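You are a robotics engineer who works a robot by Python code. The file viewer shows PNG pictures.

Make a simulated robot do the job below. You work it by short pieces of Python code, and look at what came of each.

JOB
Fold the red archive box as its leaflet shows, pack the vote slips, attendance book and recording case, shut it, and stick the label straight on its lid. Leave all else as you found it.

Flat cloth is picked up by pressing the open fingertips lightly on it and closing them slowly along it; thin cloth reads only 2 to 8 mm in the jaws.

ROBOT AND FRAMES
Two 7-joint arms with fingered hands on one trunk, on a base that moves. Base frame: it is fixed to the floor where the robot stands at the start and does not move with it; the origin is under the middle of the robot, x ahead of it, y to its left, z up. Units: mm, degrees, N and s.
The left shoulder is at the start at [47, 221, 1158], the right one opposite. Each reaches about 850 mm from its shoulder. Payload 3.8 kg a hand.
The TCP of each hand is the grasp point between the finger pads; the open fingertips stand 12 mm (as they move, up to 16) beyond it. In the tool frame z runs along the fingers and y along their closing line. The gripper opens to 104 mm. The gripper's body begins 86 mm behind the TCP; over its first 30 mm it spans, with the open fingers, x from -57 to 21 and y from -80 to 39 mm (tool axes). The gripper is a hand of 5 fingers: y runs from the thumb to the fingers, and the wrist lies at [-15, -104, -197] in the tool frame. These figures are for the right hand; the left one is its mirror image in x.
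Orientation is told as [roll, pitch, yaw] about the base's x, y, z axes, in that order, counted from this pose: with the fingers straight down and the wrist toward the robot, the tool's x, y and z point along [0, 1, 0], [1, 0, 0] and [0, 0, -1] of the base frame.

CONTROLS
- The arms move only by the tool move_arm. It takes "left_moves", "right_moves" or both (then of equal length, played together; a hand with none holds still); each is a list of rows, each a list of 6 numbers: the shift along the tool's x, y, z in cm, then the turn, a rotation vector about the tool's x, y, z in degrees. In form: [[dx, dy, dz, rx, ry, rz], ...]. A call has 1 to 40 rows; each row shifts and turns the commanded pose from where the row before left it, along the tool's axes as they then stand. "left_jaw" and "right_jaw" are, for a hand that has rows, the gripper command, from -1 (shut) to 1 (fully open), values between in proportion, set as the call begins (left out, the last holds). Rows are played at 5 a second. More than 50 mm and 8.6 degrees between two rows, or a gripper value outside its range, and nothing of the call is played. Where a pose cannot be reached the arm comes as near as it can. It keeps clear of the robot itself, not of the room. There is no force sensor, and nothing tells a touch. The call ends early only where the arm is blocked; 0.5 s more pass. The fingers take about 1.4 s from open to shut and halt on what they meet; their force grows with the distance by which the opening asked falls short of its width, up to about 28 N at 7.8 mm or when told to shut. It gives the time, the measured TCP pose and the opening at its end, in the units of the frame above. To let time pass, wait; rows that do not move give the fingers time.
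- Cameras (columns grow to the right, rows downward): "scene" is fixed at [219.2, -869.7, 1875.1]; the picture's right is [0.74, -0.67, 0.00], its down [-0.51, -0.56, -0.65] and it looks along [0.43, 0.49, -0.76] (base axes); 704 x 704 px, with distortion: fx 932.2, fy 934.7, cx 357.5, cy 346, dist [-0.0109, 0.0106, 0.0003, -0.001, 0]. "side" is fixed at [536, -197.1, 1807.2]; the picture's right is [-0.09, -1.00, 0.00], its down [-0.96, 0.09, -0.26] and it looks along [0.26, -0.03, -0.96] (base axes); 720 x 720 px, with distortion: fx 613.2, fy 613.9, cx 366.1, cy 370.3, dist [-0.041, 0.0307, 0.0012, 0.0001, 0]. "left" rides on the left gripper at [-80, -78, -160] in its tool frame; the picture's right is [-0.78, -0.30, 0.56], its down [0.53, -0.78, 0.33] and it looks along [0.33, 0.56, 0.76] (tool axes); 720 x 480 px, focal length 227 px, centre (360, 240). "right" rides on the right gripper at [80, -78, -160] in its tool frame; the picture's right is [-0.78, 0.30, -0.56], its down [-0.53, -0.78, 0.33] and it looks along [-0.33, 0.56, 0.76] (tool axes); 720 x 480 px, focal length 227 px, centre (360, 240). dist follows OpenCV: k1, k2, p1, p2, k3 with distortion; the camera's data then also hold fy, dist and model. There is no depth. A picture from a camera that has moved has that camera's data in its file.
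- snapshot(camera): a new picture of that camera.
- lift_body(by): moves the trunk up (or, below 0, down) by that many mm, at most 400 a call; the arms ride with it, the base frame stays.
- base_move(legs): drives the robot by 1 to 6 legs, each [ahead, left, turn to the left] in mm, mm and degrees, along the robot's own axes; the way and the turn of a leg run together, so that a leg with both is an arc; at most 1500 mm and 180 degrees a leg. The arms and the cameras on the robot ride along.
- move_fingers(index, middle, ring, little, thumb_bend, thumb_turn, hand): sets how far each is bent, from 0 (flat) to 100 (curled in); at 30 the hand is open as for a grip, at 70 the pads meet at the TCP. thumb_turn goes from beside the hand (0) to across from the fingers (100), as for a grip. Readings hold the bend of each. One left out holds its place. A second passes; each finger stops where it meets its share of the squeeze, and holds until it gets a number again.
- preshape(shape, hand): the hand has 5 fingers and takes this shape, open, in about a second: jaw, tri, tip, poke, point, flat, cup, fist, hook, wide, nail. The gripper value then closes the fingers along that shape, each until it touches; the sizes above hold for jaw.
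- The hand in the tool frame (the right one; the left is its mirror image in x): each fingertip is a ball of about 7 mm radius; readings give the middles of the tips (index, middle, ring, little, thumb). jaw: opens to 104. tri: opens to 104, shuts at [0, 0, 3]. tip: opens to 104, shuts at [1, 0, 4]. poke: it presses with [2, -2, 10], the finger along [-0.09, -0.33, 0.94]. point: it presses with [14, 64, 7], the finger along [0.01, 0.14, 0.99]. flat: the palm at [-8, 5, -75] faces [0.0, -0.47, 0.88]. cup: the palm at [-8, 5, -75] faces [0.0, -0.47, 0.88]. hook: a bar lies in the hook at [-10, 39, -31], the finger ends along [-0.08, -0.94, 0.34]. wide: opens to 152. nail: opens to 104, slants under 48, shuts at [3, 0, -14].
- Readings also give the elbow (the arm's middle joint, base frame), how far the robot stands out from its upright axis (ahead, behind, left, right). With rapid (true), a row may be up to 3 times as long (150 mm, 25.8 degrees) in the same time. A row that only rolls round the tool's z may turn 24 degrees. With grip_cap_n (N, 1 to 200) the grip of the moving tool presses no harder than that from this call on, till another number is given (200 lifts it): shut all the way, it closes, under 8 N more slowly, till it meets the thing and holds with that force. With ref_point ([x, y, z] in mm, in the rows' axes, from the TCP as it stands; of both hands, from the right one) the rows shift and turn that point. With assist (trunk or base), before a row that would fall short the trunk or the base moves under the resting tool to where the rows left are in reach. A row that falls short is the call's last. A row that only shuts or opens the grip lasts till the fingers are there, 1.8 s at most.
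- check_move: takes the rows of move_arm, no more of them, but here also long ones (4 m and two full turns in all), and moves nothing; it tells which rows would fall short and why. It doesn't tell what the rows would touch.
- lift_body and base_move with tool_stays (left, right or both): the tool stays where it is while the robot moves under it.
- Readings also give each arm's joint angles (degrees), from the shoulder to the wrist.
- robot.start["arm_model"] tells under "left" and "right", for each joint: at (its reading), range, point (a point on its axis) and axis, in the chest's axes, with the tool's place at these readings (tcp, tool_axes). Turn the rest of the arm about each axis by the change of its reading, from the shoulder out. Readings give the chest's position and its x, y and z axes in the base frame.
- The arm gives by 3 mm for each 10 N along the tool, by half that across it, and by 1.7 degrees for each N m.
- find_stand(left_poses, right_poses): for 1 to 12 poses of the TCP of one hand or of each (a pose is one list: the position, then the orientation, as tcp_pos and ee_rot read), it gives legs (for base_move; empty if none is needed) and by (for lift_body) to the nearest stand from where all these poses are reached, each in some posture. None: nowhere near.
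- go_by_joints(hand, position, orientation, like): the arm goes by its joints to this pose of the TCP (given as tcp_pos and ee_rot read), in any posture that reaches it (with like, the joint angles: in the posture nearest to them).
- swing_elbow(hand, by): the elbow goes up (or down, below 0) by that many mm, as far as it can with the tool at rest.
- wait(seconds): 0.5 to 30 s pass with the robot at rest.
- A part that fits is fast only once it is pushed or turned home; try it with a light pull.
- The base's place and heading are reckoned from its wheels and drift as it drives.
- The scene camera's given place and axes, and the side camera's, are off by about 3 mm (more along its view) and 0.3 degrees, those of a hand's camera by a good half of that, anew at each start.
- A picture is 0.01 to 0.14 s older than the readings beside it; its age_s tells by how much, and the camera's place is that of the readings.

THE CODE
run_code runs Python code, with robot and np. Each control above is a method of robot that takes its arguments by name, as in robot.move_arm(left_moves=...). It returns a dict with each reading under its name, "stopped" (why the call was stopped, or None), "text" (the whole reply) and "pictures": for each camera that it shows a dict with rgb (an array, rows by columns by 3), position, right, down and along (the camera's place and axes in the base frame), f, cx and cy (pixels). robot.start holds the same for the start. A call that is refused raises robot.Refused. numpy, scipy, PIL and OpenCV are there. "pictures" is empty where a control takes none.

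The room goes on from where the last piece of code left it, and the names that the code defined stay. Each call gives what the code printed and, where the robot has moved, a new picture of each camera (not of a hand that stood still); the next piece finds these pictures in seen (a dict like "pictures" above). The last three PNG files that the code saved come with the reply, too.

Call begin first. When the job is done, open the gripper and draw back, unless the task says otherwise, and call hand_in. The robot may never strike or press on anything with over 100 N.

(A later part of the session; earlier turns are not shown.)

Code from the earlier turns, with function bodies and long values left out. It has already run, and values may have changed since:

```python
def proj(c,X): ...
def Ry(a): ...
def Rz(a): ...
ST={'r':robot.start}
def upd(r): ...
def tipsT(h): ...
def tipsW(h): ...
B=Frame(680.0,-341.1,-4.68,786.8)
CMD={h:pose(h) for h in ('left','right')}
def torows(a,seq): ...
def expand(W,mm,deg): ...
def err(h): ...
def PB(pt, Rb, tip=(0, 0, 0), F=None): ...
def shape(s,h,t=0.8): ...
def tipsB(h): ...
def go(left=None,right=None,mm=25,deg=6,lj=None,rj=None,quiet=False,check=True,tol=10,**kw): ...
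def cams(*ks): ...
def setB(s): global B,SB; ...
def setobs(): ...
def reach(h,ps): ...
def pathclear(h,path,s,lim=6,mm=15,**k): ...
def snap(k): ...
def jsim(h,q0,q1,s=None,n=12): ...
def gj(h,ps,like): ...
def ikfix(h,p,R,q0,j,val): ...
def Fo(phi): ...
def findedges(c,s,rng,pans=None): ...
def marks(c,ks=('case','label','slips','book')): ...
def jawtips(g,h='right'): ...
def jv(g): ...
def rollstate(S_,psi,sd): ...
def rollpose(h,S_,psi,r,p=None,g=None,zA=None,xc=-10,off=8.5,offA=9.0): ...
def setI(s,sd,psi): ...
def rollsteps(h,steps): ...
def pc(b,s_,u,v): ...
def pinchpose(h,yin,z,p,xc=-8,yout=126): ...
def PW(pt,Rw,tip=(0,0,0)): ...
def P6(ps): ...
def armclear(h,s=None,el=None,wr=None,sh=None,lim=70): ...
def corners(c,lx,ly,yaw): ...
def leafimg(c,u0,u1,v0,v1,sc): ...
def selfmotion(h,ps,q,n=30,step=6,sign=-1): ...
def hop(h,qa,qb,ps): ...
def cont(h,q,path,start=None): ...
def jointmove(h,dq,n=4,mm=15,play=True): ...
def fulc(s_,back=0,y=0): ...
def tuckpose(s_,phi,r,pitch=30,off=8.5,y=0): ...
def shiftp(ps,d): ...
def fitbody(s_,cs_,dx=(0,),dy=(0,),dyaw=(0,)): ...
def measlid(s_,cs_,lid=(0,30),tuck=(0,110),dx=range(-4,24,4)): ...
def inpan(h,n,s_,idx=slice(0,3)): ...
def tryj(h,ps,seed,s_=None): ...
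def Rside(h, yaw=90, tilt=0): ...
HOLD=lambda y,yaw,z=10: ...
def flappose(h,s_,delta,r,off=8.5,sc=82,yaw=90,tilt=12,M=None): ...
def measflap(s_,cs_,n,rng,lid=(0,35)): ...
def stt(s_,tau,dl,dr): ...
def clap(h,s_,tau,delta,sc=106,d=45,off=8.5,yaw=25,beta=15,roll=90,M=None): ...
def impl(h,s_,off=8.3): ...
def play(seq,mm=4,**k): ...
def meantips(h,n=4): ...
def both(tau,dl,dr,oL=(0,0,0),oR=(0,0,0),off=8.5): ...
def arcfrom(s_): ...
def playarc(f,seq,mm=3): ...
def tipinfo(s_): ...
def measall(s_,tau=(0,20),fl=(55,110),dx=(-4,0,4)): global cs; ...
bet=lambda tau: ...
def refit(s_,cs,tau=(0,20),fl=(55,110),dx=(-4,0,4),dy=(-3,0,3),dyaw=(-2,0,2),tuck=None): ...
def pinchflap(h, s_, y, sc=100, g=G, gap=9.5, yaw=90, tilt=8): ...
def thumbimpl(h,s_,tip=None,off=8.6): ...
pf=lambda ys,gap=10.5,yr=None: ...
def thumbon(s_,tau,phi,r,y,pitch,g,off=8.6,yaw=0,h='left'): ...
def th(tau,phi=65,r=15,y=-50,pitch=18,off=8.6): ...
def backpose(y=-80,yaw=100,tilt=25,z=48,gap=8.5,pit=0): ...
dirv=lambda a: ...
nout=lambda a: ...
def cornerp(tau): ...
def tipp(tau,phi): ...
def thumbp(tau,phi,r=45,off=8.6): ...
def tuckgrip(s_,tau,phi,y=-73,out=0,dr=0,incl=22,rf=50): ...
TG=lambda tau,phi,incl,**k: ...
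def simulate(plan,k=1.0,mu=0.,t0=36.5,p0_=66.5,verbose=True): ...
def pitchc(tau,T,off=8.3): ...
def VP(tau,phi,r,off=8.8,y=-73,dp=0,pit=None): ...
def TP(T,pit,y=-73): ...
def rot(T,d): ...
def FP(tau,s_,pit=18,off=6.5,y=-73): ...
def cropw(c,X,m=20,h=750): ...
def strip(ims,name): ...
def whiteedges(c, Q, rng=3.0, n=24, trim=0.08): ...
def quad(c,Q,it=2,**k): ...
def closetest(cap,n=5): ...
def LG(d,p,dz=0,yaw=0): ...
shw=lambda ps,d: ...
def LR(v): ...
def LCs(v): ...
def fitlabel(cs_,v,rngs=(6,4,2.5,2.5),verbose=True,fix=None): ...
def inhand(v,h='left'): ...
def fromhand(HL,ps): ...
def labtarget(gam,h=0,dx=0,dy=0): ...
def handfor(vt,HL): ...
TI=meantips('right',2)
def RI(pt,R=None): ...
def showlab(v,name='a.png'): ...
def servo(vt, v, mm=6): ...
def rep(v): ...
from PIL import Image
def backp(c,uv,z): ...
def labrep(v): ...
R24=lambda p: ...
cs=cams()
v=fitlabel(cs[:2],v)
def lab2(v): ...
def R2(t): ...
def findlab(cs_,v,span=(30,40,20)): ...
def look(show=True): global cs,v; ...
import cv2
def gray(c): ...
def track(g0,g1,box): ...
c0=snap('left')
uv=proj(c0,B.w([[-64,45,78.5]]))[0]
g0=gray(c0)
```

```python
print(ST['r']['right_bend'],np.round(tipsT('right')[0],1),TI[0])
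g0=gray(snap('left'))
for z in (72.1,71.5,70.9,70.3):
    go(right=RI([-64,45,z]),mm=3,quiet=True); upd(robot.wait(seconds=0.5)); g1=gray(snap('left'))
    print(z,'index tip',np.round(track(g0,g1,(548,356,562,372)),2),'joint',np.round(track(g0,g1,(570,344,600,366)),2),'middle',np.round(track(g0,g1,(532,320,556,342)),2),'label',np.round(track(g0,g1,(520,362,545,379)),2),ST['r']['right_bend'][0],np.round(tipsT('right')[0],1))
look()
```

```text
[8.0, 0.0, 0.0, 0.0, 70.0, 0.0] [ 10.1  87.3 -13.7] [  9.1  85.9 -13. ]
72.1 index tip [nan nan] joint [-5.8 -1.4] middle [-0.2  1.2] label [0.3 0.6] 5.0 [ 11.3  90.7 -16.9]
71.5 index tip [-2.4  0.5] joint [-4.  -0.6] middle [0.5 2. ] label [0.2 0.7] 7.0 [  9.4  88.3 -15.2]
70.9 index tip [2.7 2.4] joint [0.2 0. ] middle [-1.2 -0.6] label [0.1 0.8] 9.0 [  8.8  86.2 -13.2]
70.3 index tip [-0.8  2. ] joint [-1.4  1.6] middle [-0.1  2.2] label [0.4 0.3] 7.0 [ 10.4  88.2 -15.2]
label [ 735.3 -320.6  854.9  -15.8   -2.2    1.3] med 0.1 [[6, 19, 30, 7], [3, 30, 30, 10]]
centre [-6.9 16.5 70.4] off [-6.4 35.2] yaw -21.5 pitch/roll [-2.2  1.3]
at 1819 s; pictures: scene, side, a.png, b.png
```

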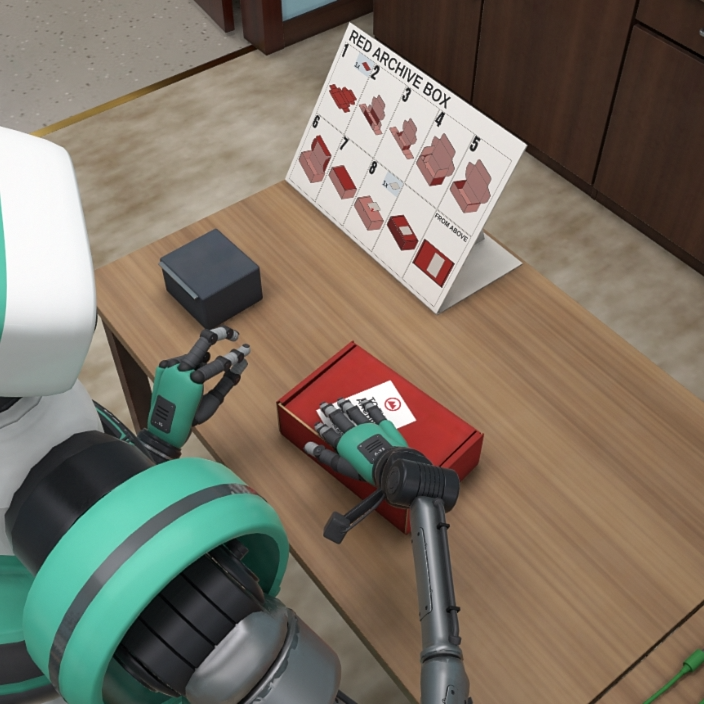

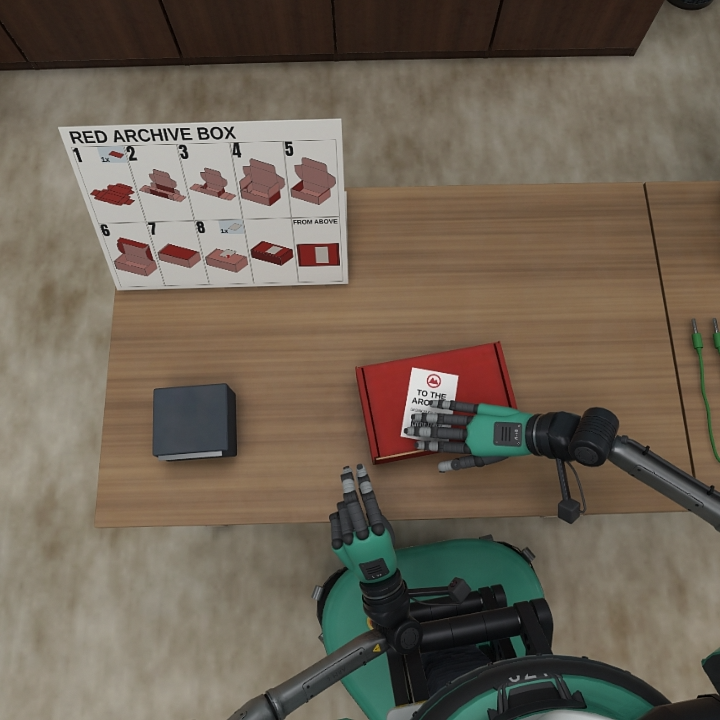

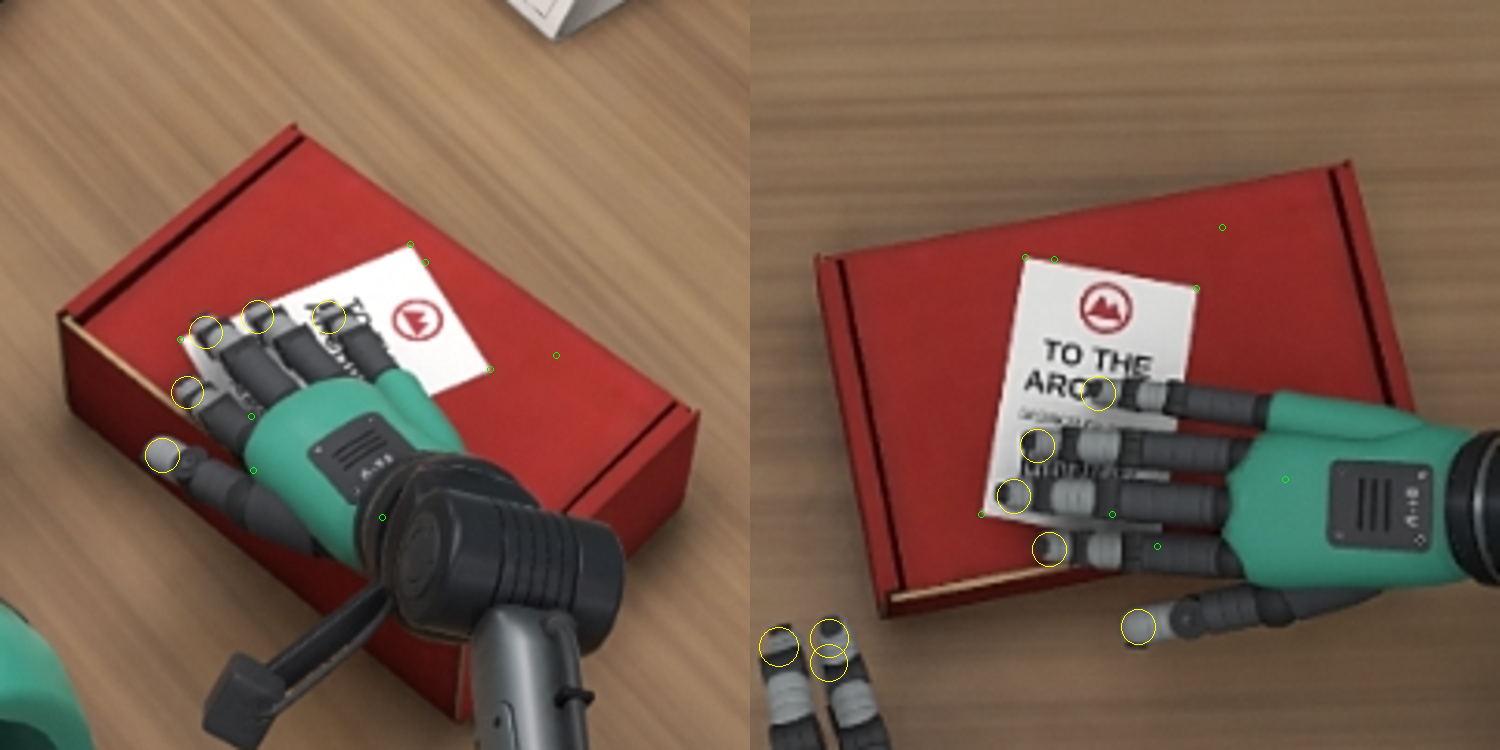

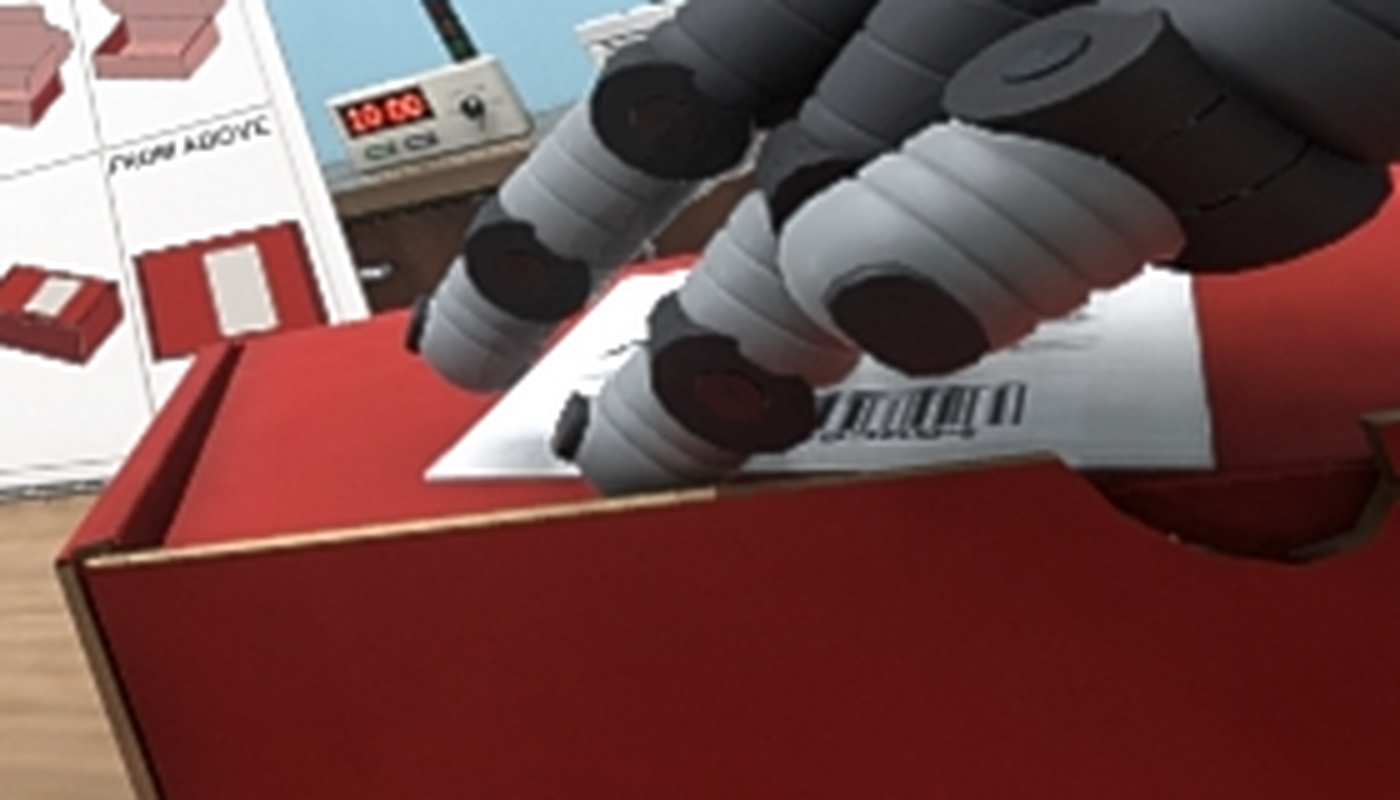

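```python
go(right=RI([-64,45,72.0]),mm=3,quiet=True,grip_cap_n=1.5)
for i in range(10):
    upd(robot.wait(seconds=0.5)); g1=gray(snap('left'))
    print(i,'index tip',np.round(track(g0,g1,(548,356,562,372)),2),'joint',np.round(track(g0,g1,(570,344,600,366)),2),'middle',np.round(track(g0,g1,(532,320,556,342)),2),'label',np.round(track(g0,g1,(520,362,545,379)),2),ST['r']['right_bend'][0],np.round(tipsT('right')[0],1))
```

```text
0 index tip [nan nan] joint [nan nan] middle [0.7 0.9] label [0.1 0.2] 6.0 [  8.3  88.5 -16.4]
1 index tip [nan nan] joint [nan nan] middle [0.9 1.1] label [0.2 0.1] 6.0 [  8.3  88.5 -16.4]
2 index tip [nan nan] joint [nan nan] middle [1.  1.1] label [0.1 0.2] 6.0 [  8.3  88.5 -16.4]
3 index tip [nan nan] joint [nan nan] middle [0.9 1.1] label [0.1 0.2] 6.0 [  8.3  88.5 -16.4]
4 index tip [nan nan] joint [nan nan] middle [0.9 1.1] label [0.1 0.2] 6.0 [  8.3  88.5 -16.4]
5 index tip [nan nan] joint [nan nan] middle [0.9 1.1] label [0.1 0.2] 6.0 [  8.3  88.5 -16.4]
6 index tip [nan nan] joint [nan nan] middle [0.9 1.1] label [0.1 0.2] 6.0 [  8.3  88.5 -16.4]
7 index tip [nan nan] joint [nan nan] middle [0.9 1.1] label [0.1 0.2] 6.0 [  8.3  88.5 -16.4]
8 index tip [nan nan] joint [nan nan] middle [0.9 1.1] label [0.1 0.1] 6.0 [  8.3  88.5 -16.4]
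9 index tip [nan nan] joint [nan nan] middle [0.9 1.1] label [0.1 0.2] 6.0 [  8.3  88.5 -16.4]
at 1825 s; pictures: scene, side
```

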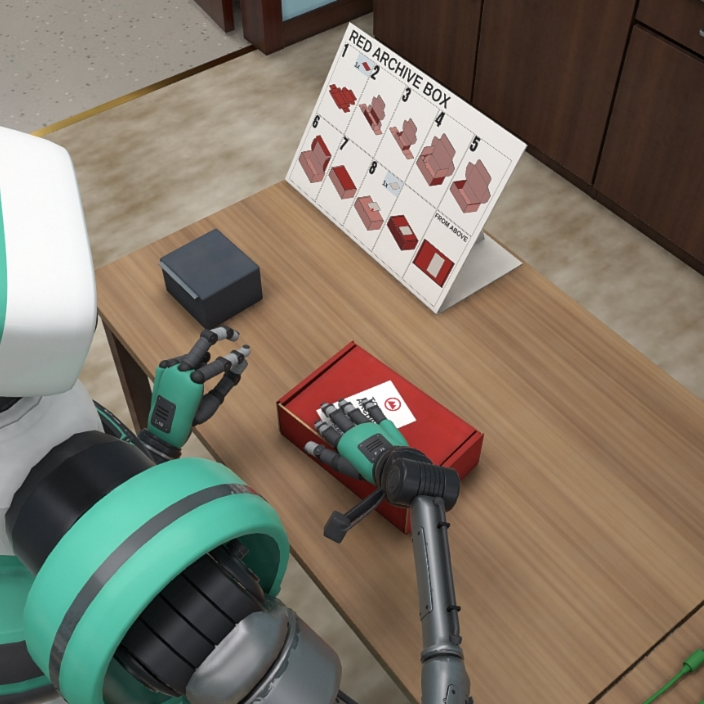

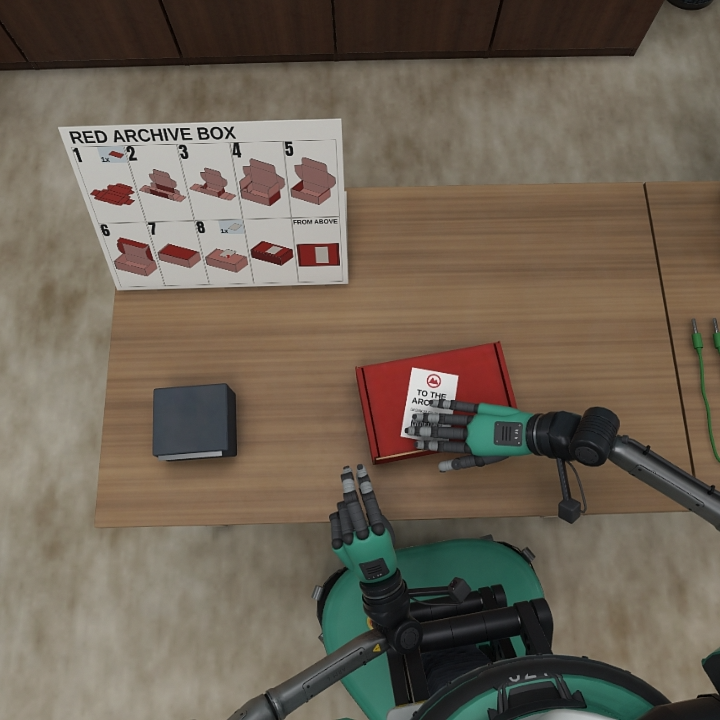

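```python
for p in ([-60,42.5,72.1],[-56,40,72.2],[-52,37.5,72.3]):
    go(right=RI(p),mm=2,quiet=True); upd(robot.wait(seconds=0.5)); s0=lab2(v)
    print(p,ST['r']['right_bend'][0],np.round(tipsB('right')[0],1)); look()
```

```text
[-60, 42.5, 72.1] 6.0 [-59.8  44.7  76. ]
label [ 735.3 -320.6  855.4  -15.8   -1.8    0.9] med 0.1 [[7, 23, 30, 6], [5, 30, 30, 9]]
centre [-6.9 16.5 70.9] off [-6.4 35.2] yaw -21.5 pitch/roll [-1.8  0.9]
[-56, 40, 72.2] 6.0 [-54.3  42.5  74.8]
label [ 735.2 -320.5  855.3  -15.8   -2.     0.9] med 0.09 [[6, 21, 30, 4], [8, 30, 30, 7]]
centre [-6.9 16.5 70.8] off [-6.4 35.2] yaw -21.5 pitch/roll [-2.   0.9]
[-52, 37.5, 72.3] 6.0 [-51.1  40.5  76.2]
label [ 735.2 -320.5  855.4  -15.8   -2.     0.7] med 0.09 [[8, 22, 30, 3], [10, 30, 30, 6]]
centre [-7.  16.5 70.9] off [-6.5 35.2] yaw -21.6 pitch/roll [-2.   0.7]
at 1830 s; pictures: scene, right, side, a.png, b.png
```

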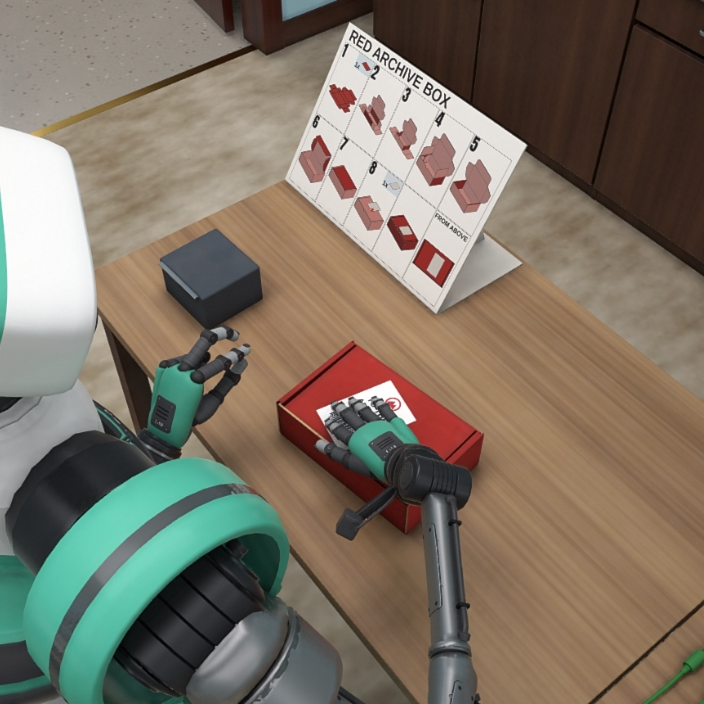

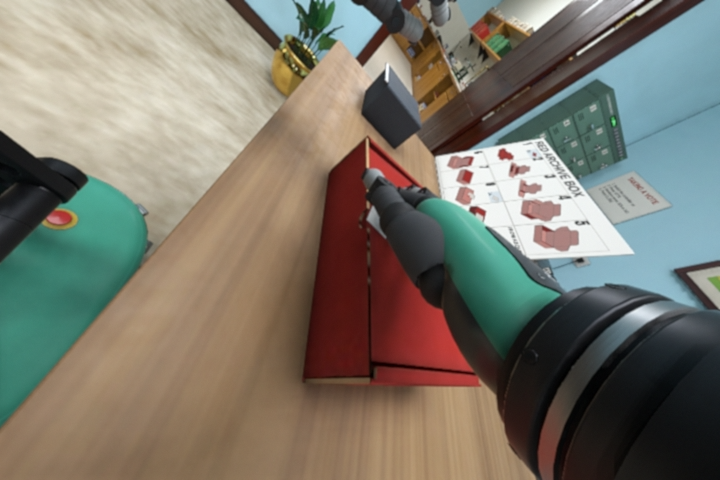

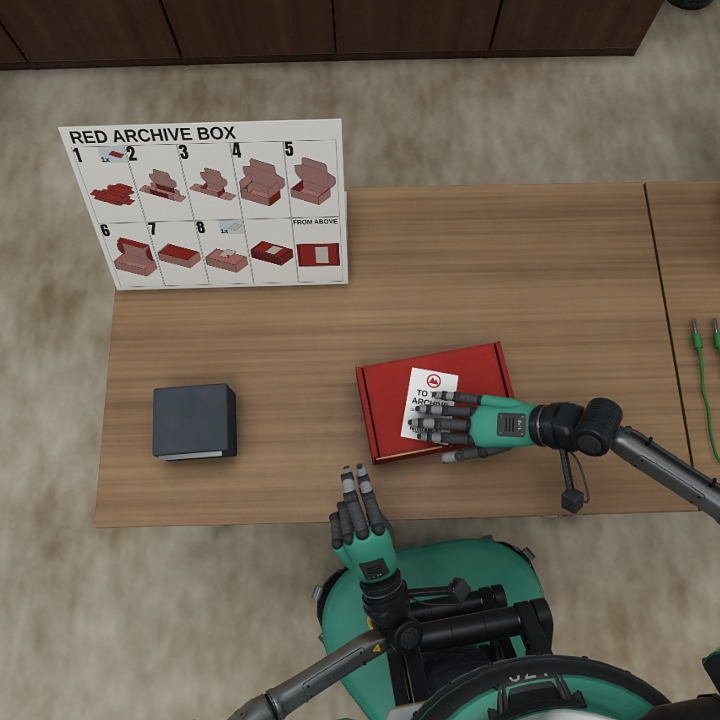

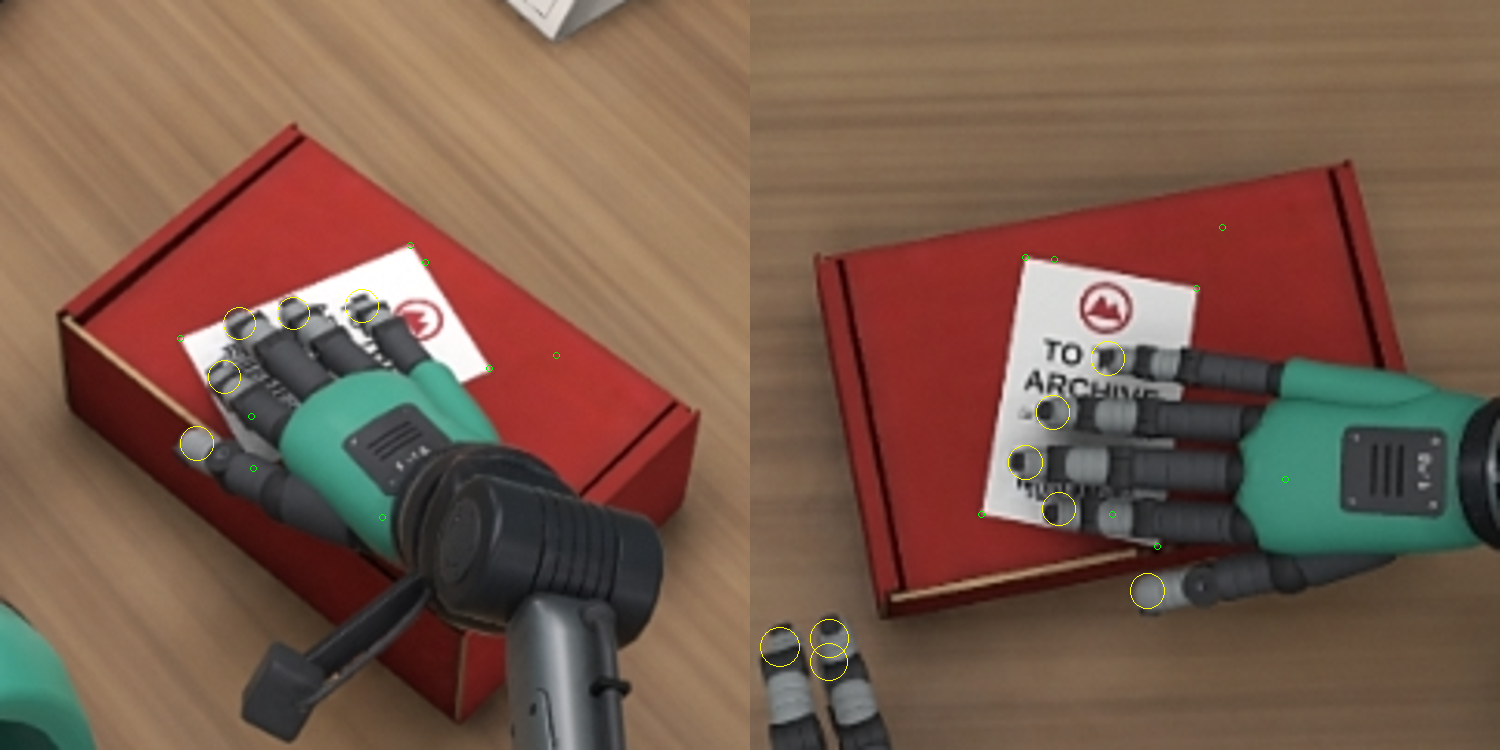

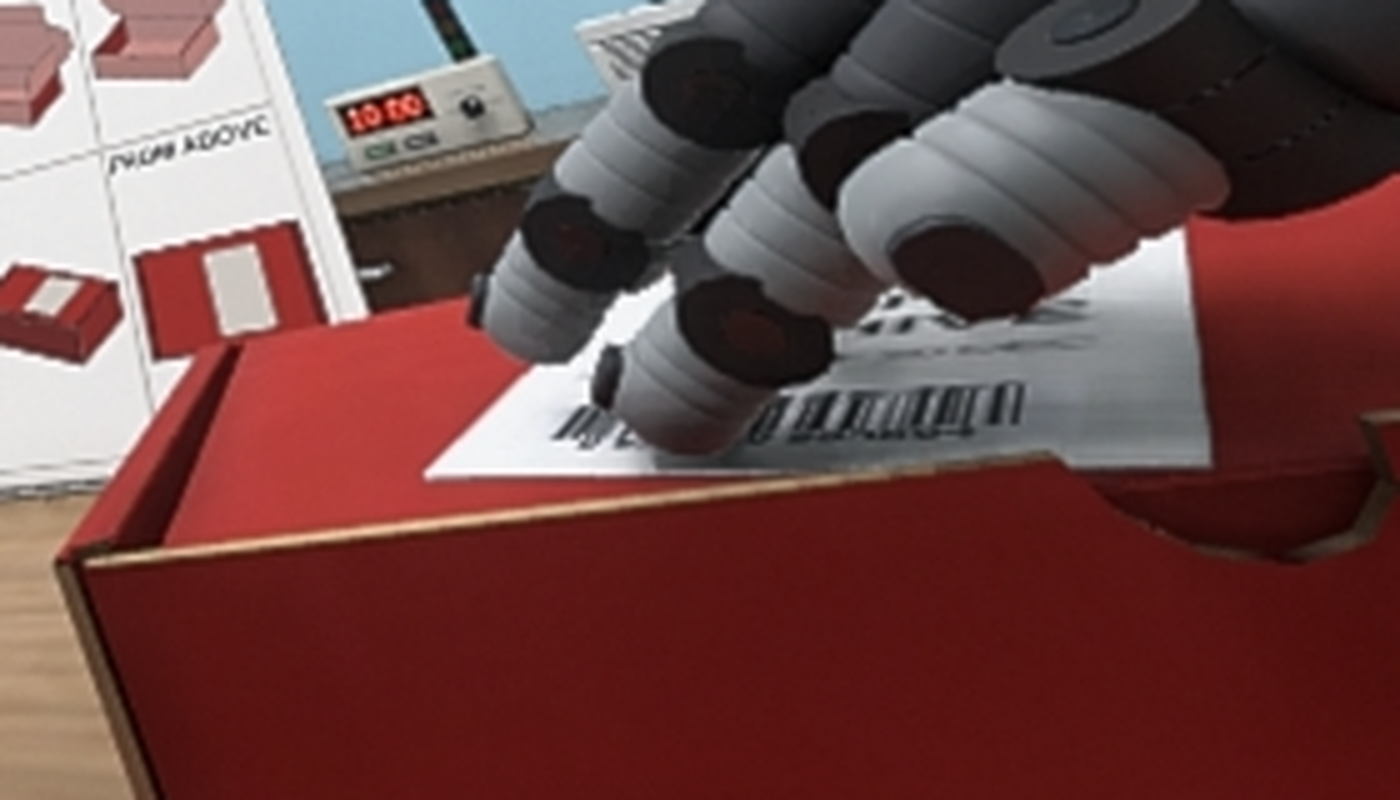

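```python
go(right=[RI([-52,37.5,90]),RI([-30,-60,120]),RI([20,-190,120])],mm=20)
shape('poke','left',1.0)
TP=meantips('left',1); print(np.round(TP,1))
def LP(pt,yaw,pitch=0,tip=None): return PB(pt,Rz(yaw)@Ry(-pitch),TP[0] if tip is None else tip)
path=[LP([-80,90,150],-20,30),LP([-64,43,120],-20,0),LP([-64,43,78],-20,0)]
pathclear('left',path,SB,lim=15,tips=TP)
print(robot.check_move(left_moves=torows(CMD['left'],expand({'left':path},40,8)['left']))['text'][:400])
for k,p in enumerate(path): print(np.round(B.l(p[0]+TP@p[1].T)).tolist(), reach('left',p))
look()
```

```text
right tcp(box) [   9.7 -272.5   93.8] err [-0.5  0.3 -0.2] [ 0.2 -0.  -0. ] q [ 24  58 -27  87 104 -64 -80]
[[ -1.9  -0.7   2.6]
 [  9.2  -4.  -47. ]
 [ 24.7  -7.2 -55.4]
 [ 37.1  -9.5 -61.8]
 [ -6.6  -3.6 -40.8]]
path {'F': ('tip0', 4.1), 'lid': ('tip0', 0.1), 'tuck': ('tip0', 3.9)} reach 267 377
every row is in reach
left fingertips at the last pose, as now bent (base frame): [[675.0, -299.0, 861.0], [675.0, -288.0, 911.0], [676.0, -272.0, 919.0], [677.0, -260.0, 925.0], [672.0, -303.0, 905.0]]
[[-80.0, 90.0, 150.0], [-102.0, 110.0, 191.0], [-103.0, 127.0, 197.0], [-104.0, 140.0, 201.0], [-104.0, 94.0, 186.0]] 266.5926738049969
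[[-64.0, 43.0, 120.0], [-63.0, 55.0, 170.0], [-61.0, 70.0, 178.0], [-59.0, 83.0, 184.0], [-68.0, 40.0, 163.0]] 342.33739393729934
[[-64.0, 43.0, 78.0], [-63.0, 55.0, 128.0], [-61.0, 70.0, 136.0], [-59.0, 83.0, 142.0], [-68.0, 40.0, 121.0]] 360.98158713122984
label [ 735.1 -320.8  855.4  -15.7   -2.     1.4] med 0.1 [[30, 30, 30, 30], [30, 30, 30, 30]]
centre [-7.1 16.2 70.9] off [-6.6 34.9] yaw -21.4 pitch/roll [-2.   1.4]
at 1836 s; pictures: scene, right, left, side, a.png, b.png
```

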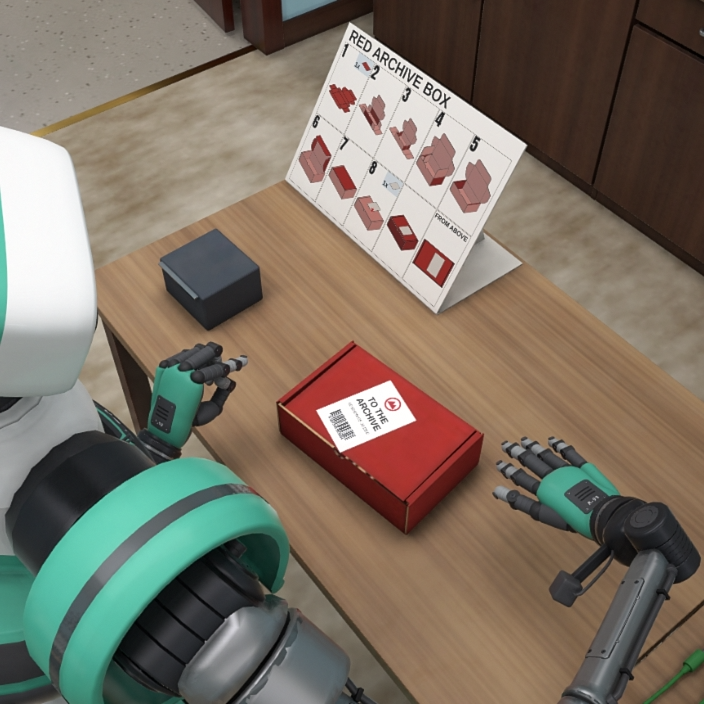

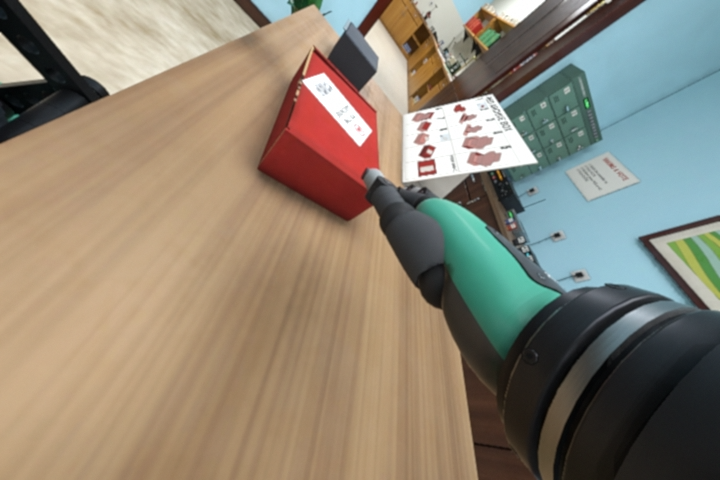

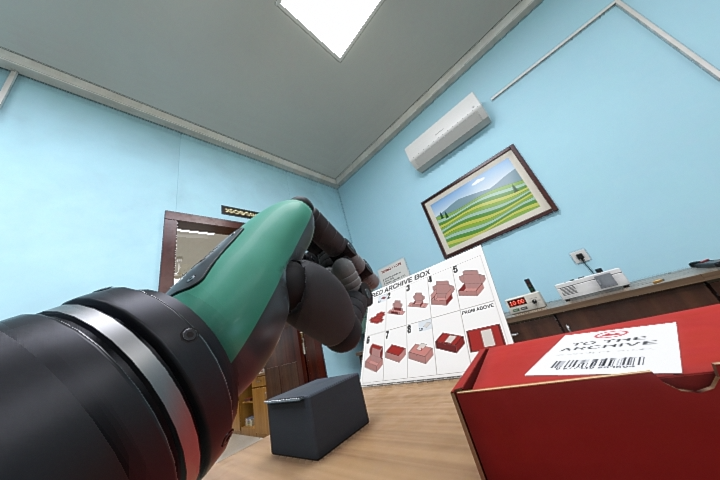

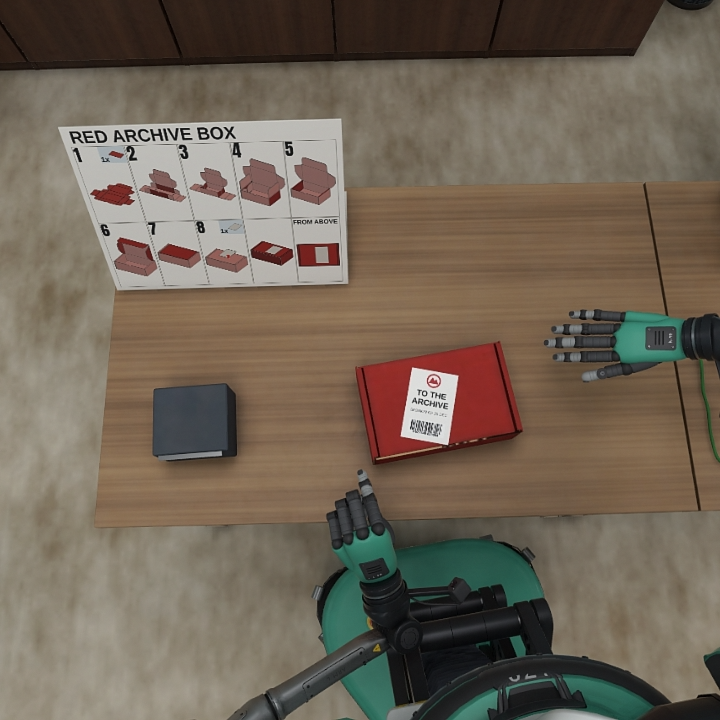

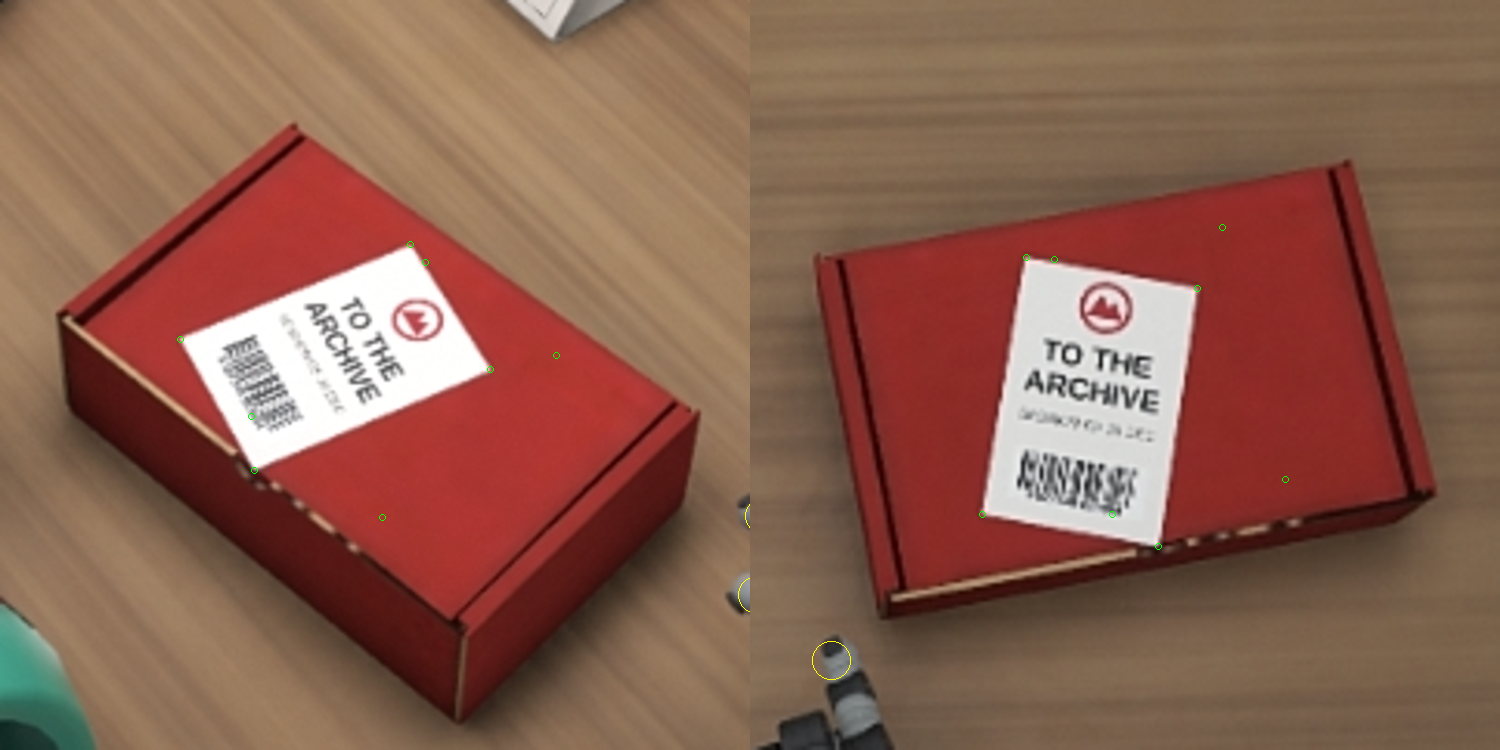

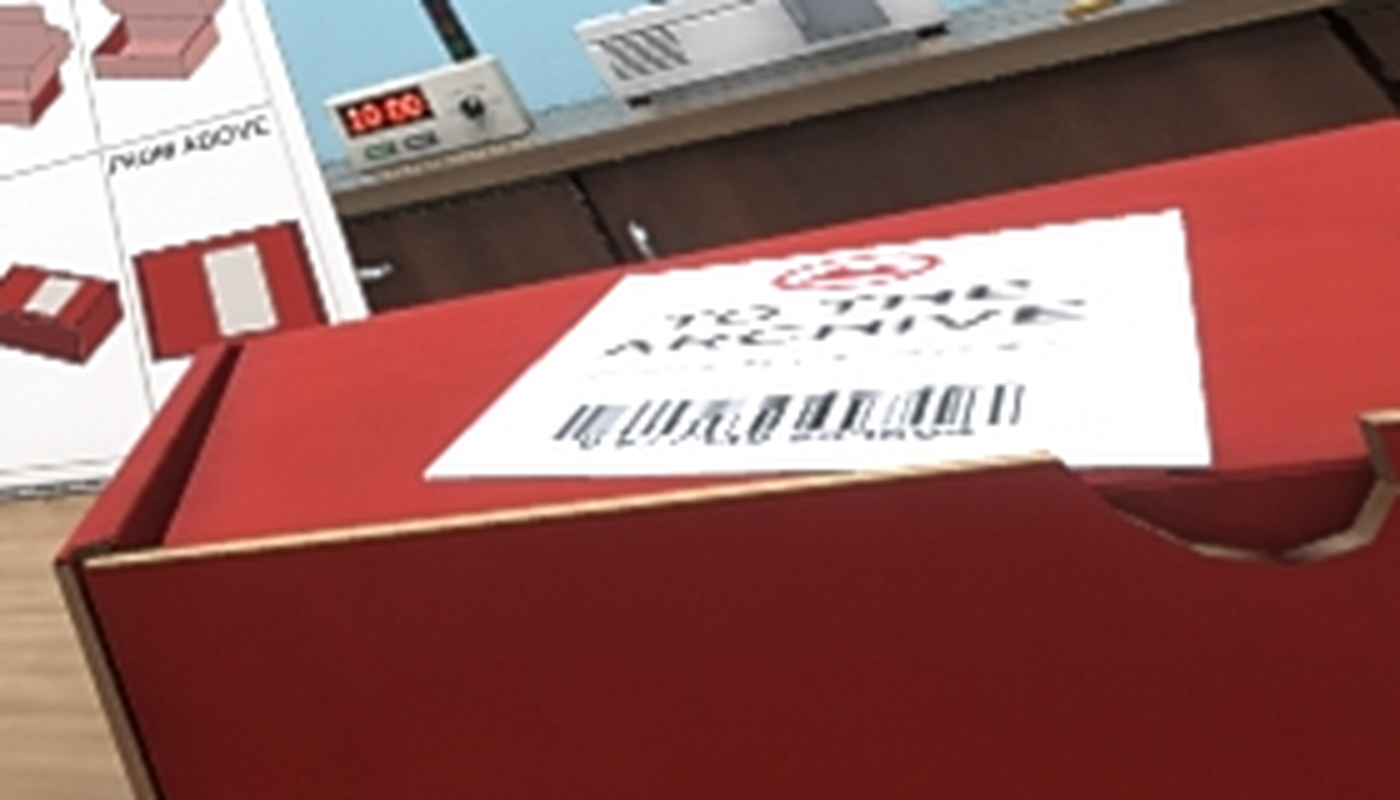

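```python
path=[LP([-30,110,135],-5,70),LP([0,70,120],-20,35),LP([-30,55,110],-20,5),LP([-65.5,51,100],-20,0)]
pathclear('left',path,SB,lim=20,tips=TP)
go(left=path,mm=20,deg=6)
go(left=LP([-65.5,51,81],-20),mm=5); upd(robot.wait(seconds=0.5))
print(np.round(tipsB('left')[0],1))
def look(show=True):
    global cs,v
    cs=cams(); v=findlab(cs[:2],v); labrep(v)
    if show:
        showlab(v); ims=[]
        for c in cs[2:]:
            uv=proj(c,tipsW('left')[:1])[0]; x,y=int(np.clip(uv[0],70,650)),int(np.clip(uv[1],70,410))
            ims.append(Image.fromarray(c['rgb'][y-70:y+70,x-70:x+70]).resize((700,700),Image.LANCZOS))
        strip(ims,'b.png')
look()
```

```text
path {} reach 343 405
left tcp(box) [-67.2  51.2 100.7] err [-3.  -1.3 -1.9] [-0.3 -0.4  0.4] q [ 40  39 -68 124  19 -77  56]
left tcp(box) [-64.7  51.8  83.1] err [-0.5 -0.8 -0.5] [-0.2 -0.5  0.3] q [ 39  39 -69 122  17 -74  57]
[-66.1  50.3  80.5]
label [ 735.1 -320.9  855.5  -15.6   -1.8    1.5] med 0.1 [[13, 23, 30, 30], [7, 18, 30, 30]]
centre [-7.1 16.1 71. ] off [-6.6 34.8] yaw -21.3 pitch/roll [-1.8  1.5]
at 1842 s; pictures: scene, left, side, a.png, b.png
```

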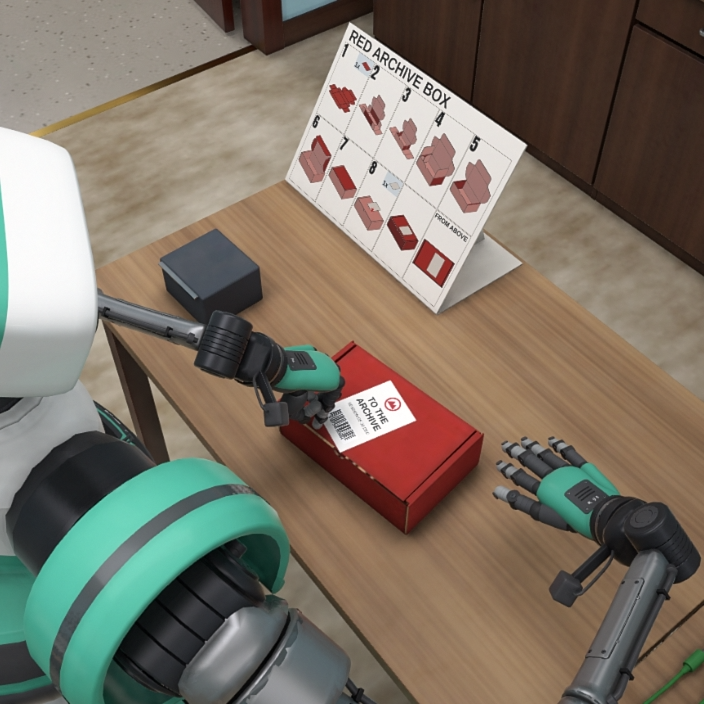

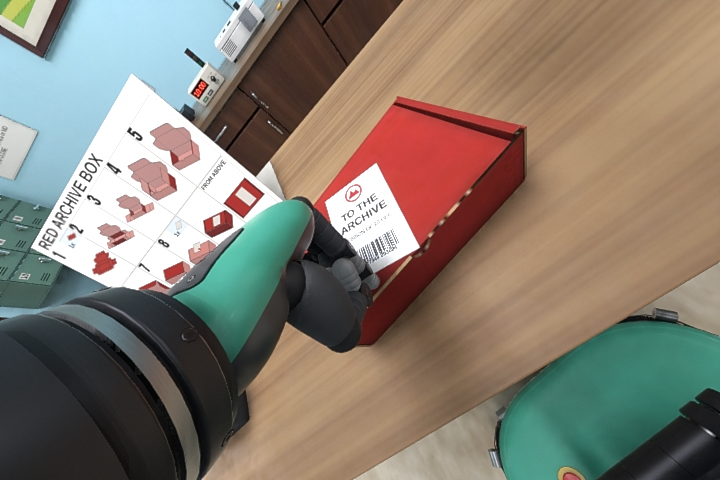

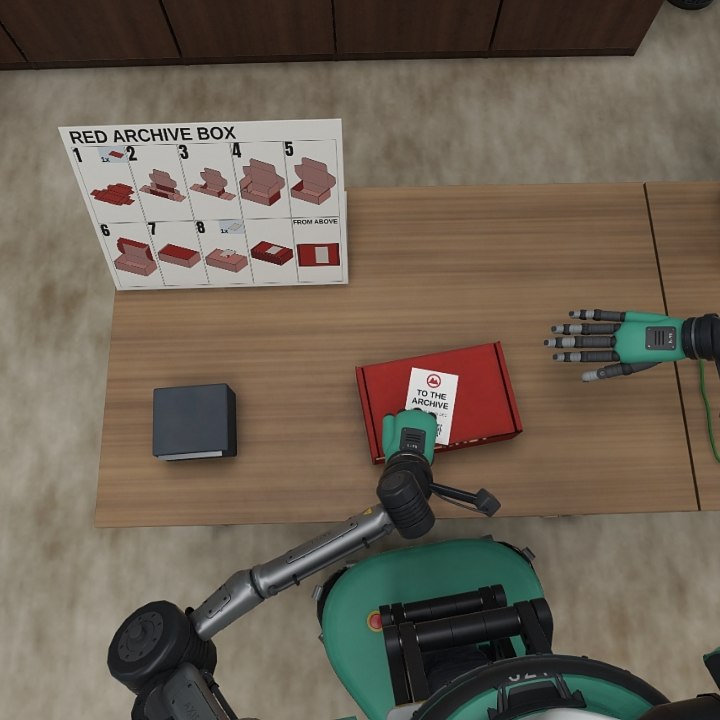

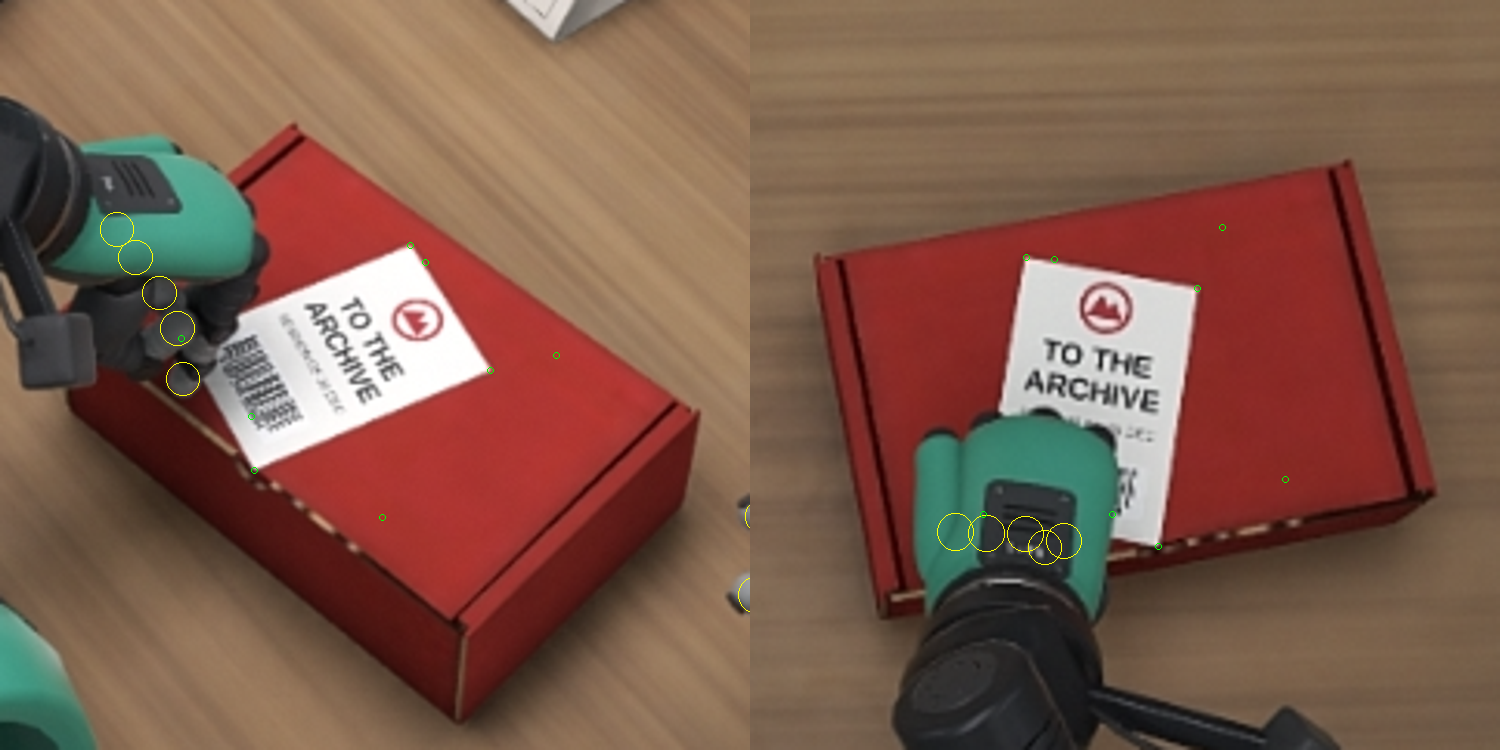

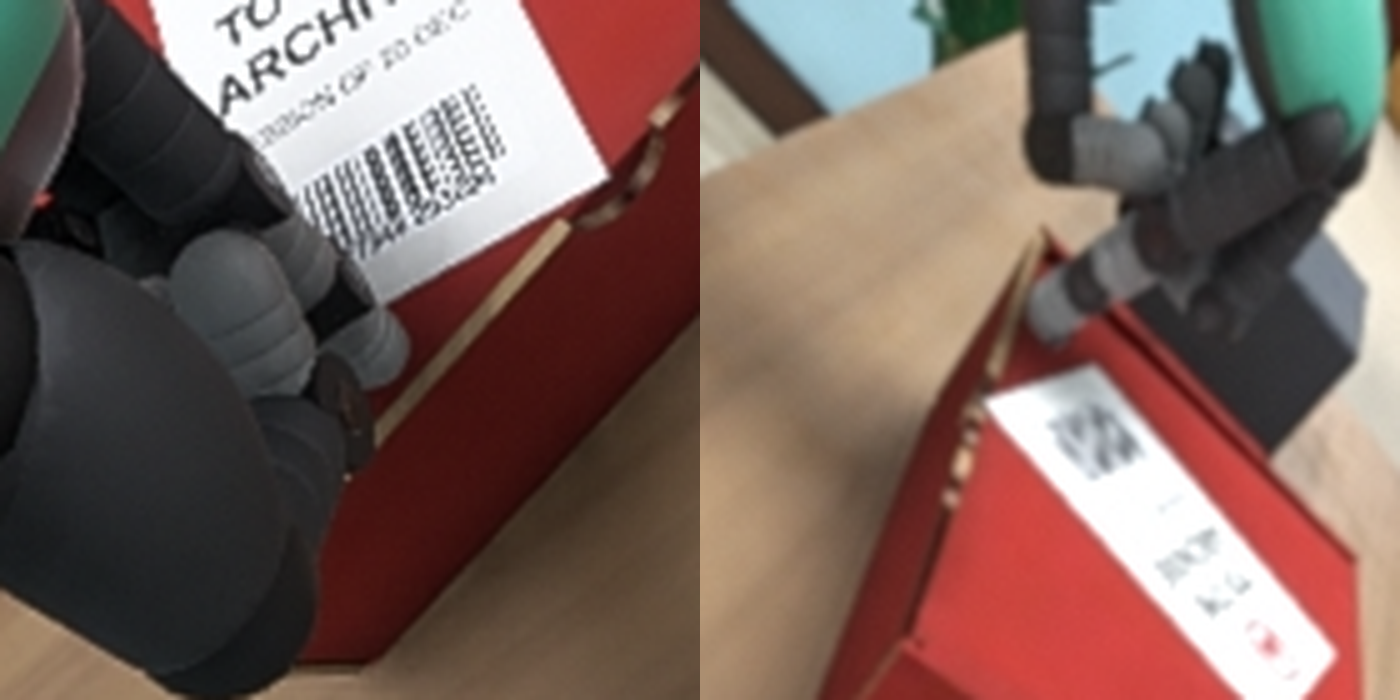

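```python
s0=lab2(v)
for z in (78.6,78.1,77.6,77.1,76.6,76.1):
    go(left=[LP([-65.5,51,z+3],-20),LP([-65.5,51,z],-20)],mm=5,quiet=True); upd(robot.wait(seconds=0.5)); t0=tipsB('left')[0]
    go(left=LP([-51.5,45.5,z+.45],-20),mm=2.5,quiet=True); upd(robot.wait(seconds=0.5))
    print(z,np.round(t0,1),np.round(tipsB('left')[0],1),ST['r']['left_bend'][0]); look()
    if np.linalg.norm(lab2(v)-s0)>1: break
    go(left=LP([-52.5,46,z+3.5],-20),mm=5,quiet=True)
```

```text
78.6 [-66.4  50.8  78.1] [-52.2  45.3  78.5] 71.0
label [ 735.1 -321.   855.5  -15.6   -1.8    1.4] med 0.1 [[10, 19, 30, 30], [7, 14, 30, 30]]
centre [-7.1 16.1 71. ] off [-6.6 34.8] yaw -21.3 pitch/roll [-1.8  1.4]
78.1 [-66.4  51.8  78.2] [-51.1  45.4  77.6] 71.0
label [ 735.1 -321.   855.5  -15.6   -1.8    1.4] med 0.1 [[10, 19, 30, 30], [5, 14, 30, 30]]
centre [-7.1 16.1 71. ] off [-6.6 34.8] yaw -21.3 pitch/roll [-1.8  1.4]
77.6 [-66.5  51.   77.2] [-54.   44.   76.3] 71.0
label [ 735.1 -321.   855.5  -15.6   -1.8    1.4] med 0.09 [[9, 19, 30, 30], [4, 14, 30, 30]]
centre [-7.1 16.1 71. ] off [-6.6 34.8] yaw -21.3 pitch/roll [-1.8  1.4]
77.1 [-67.   51.   76.1] [-52.5  43.8  76.9] 71.0
label [ 735.1 -321.   855.5  -15.6   -1.8    1.5] med 0.09 [[10, 19, 30, 30], [4, 14, 30, 30]]
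centre [-7.1 16.1 71. ] off [-6.6 34.8] yaw -21.3 pitch/roll [-1.8  1.5]
76.6 [-68.6  50.5  76.7] [-53.4  43.6  78.1] 71.0
label [ 735.1 -321.   855.5  -15.6   -1.8    1.5] med 0.1 [[10, 19, 30, 30], [4, 14, 30, 30]]
centre [-7.1 16.1 71. ] off [-6.6 34.8] yaw -21.3 pitch/roll [-1.8  1.5]
76.1 [-67.5  50.1  76.7] [-54.1  45.9  76.9] 71.0
label [ 735.1 -321.   855.5  -15.6   -1.8    1.4] med 0.09 [[9, 19, 30, 30], [4, 14, 30, 30]]
centre [-7.1 16.1 71. ] off [-6.6 34.8] yaw -21.3 pitch/roll [-1.8  1.4]
at 1869 s; pictures: scene, left, side, a.png, b.png
```

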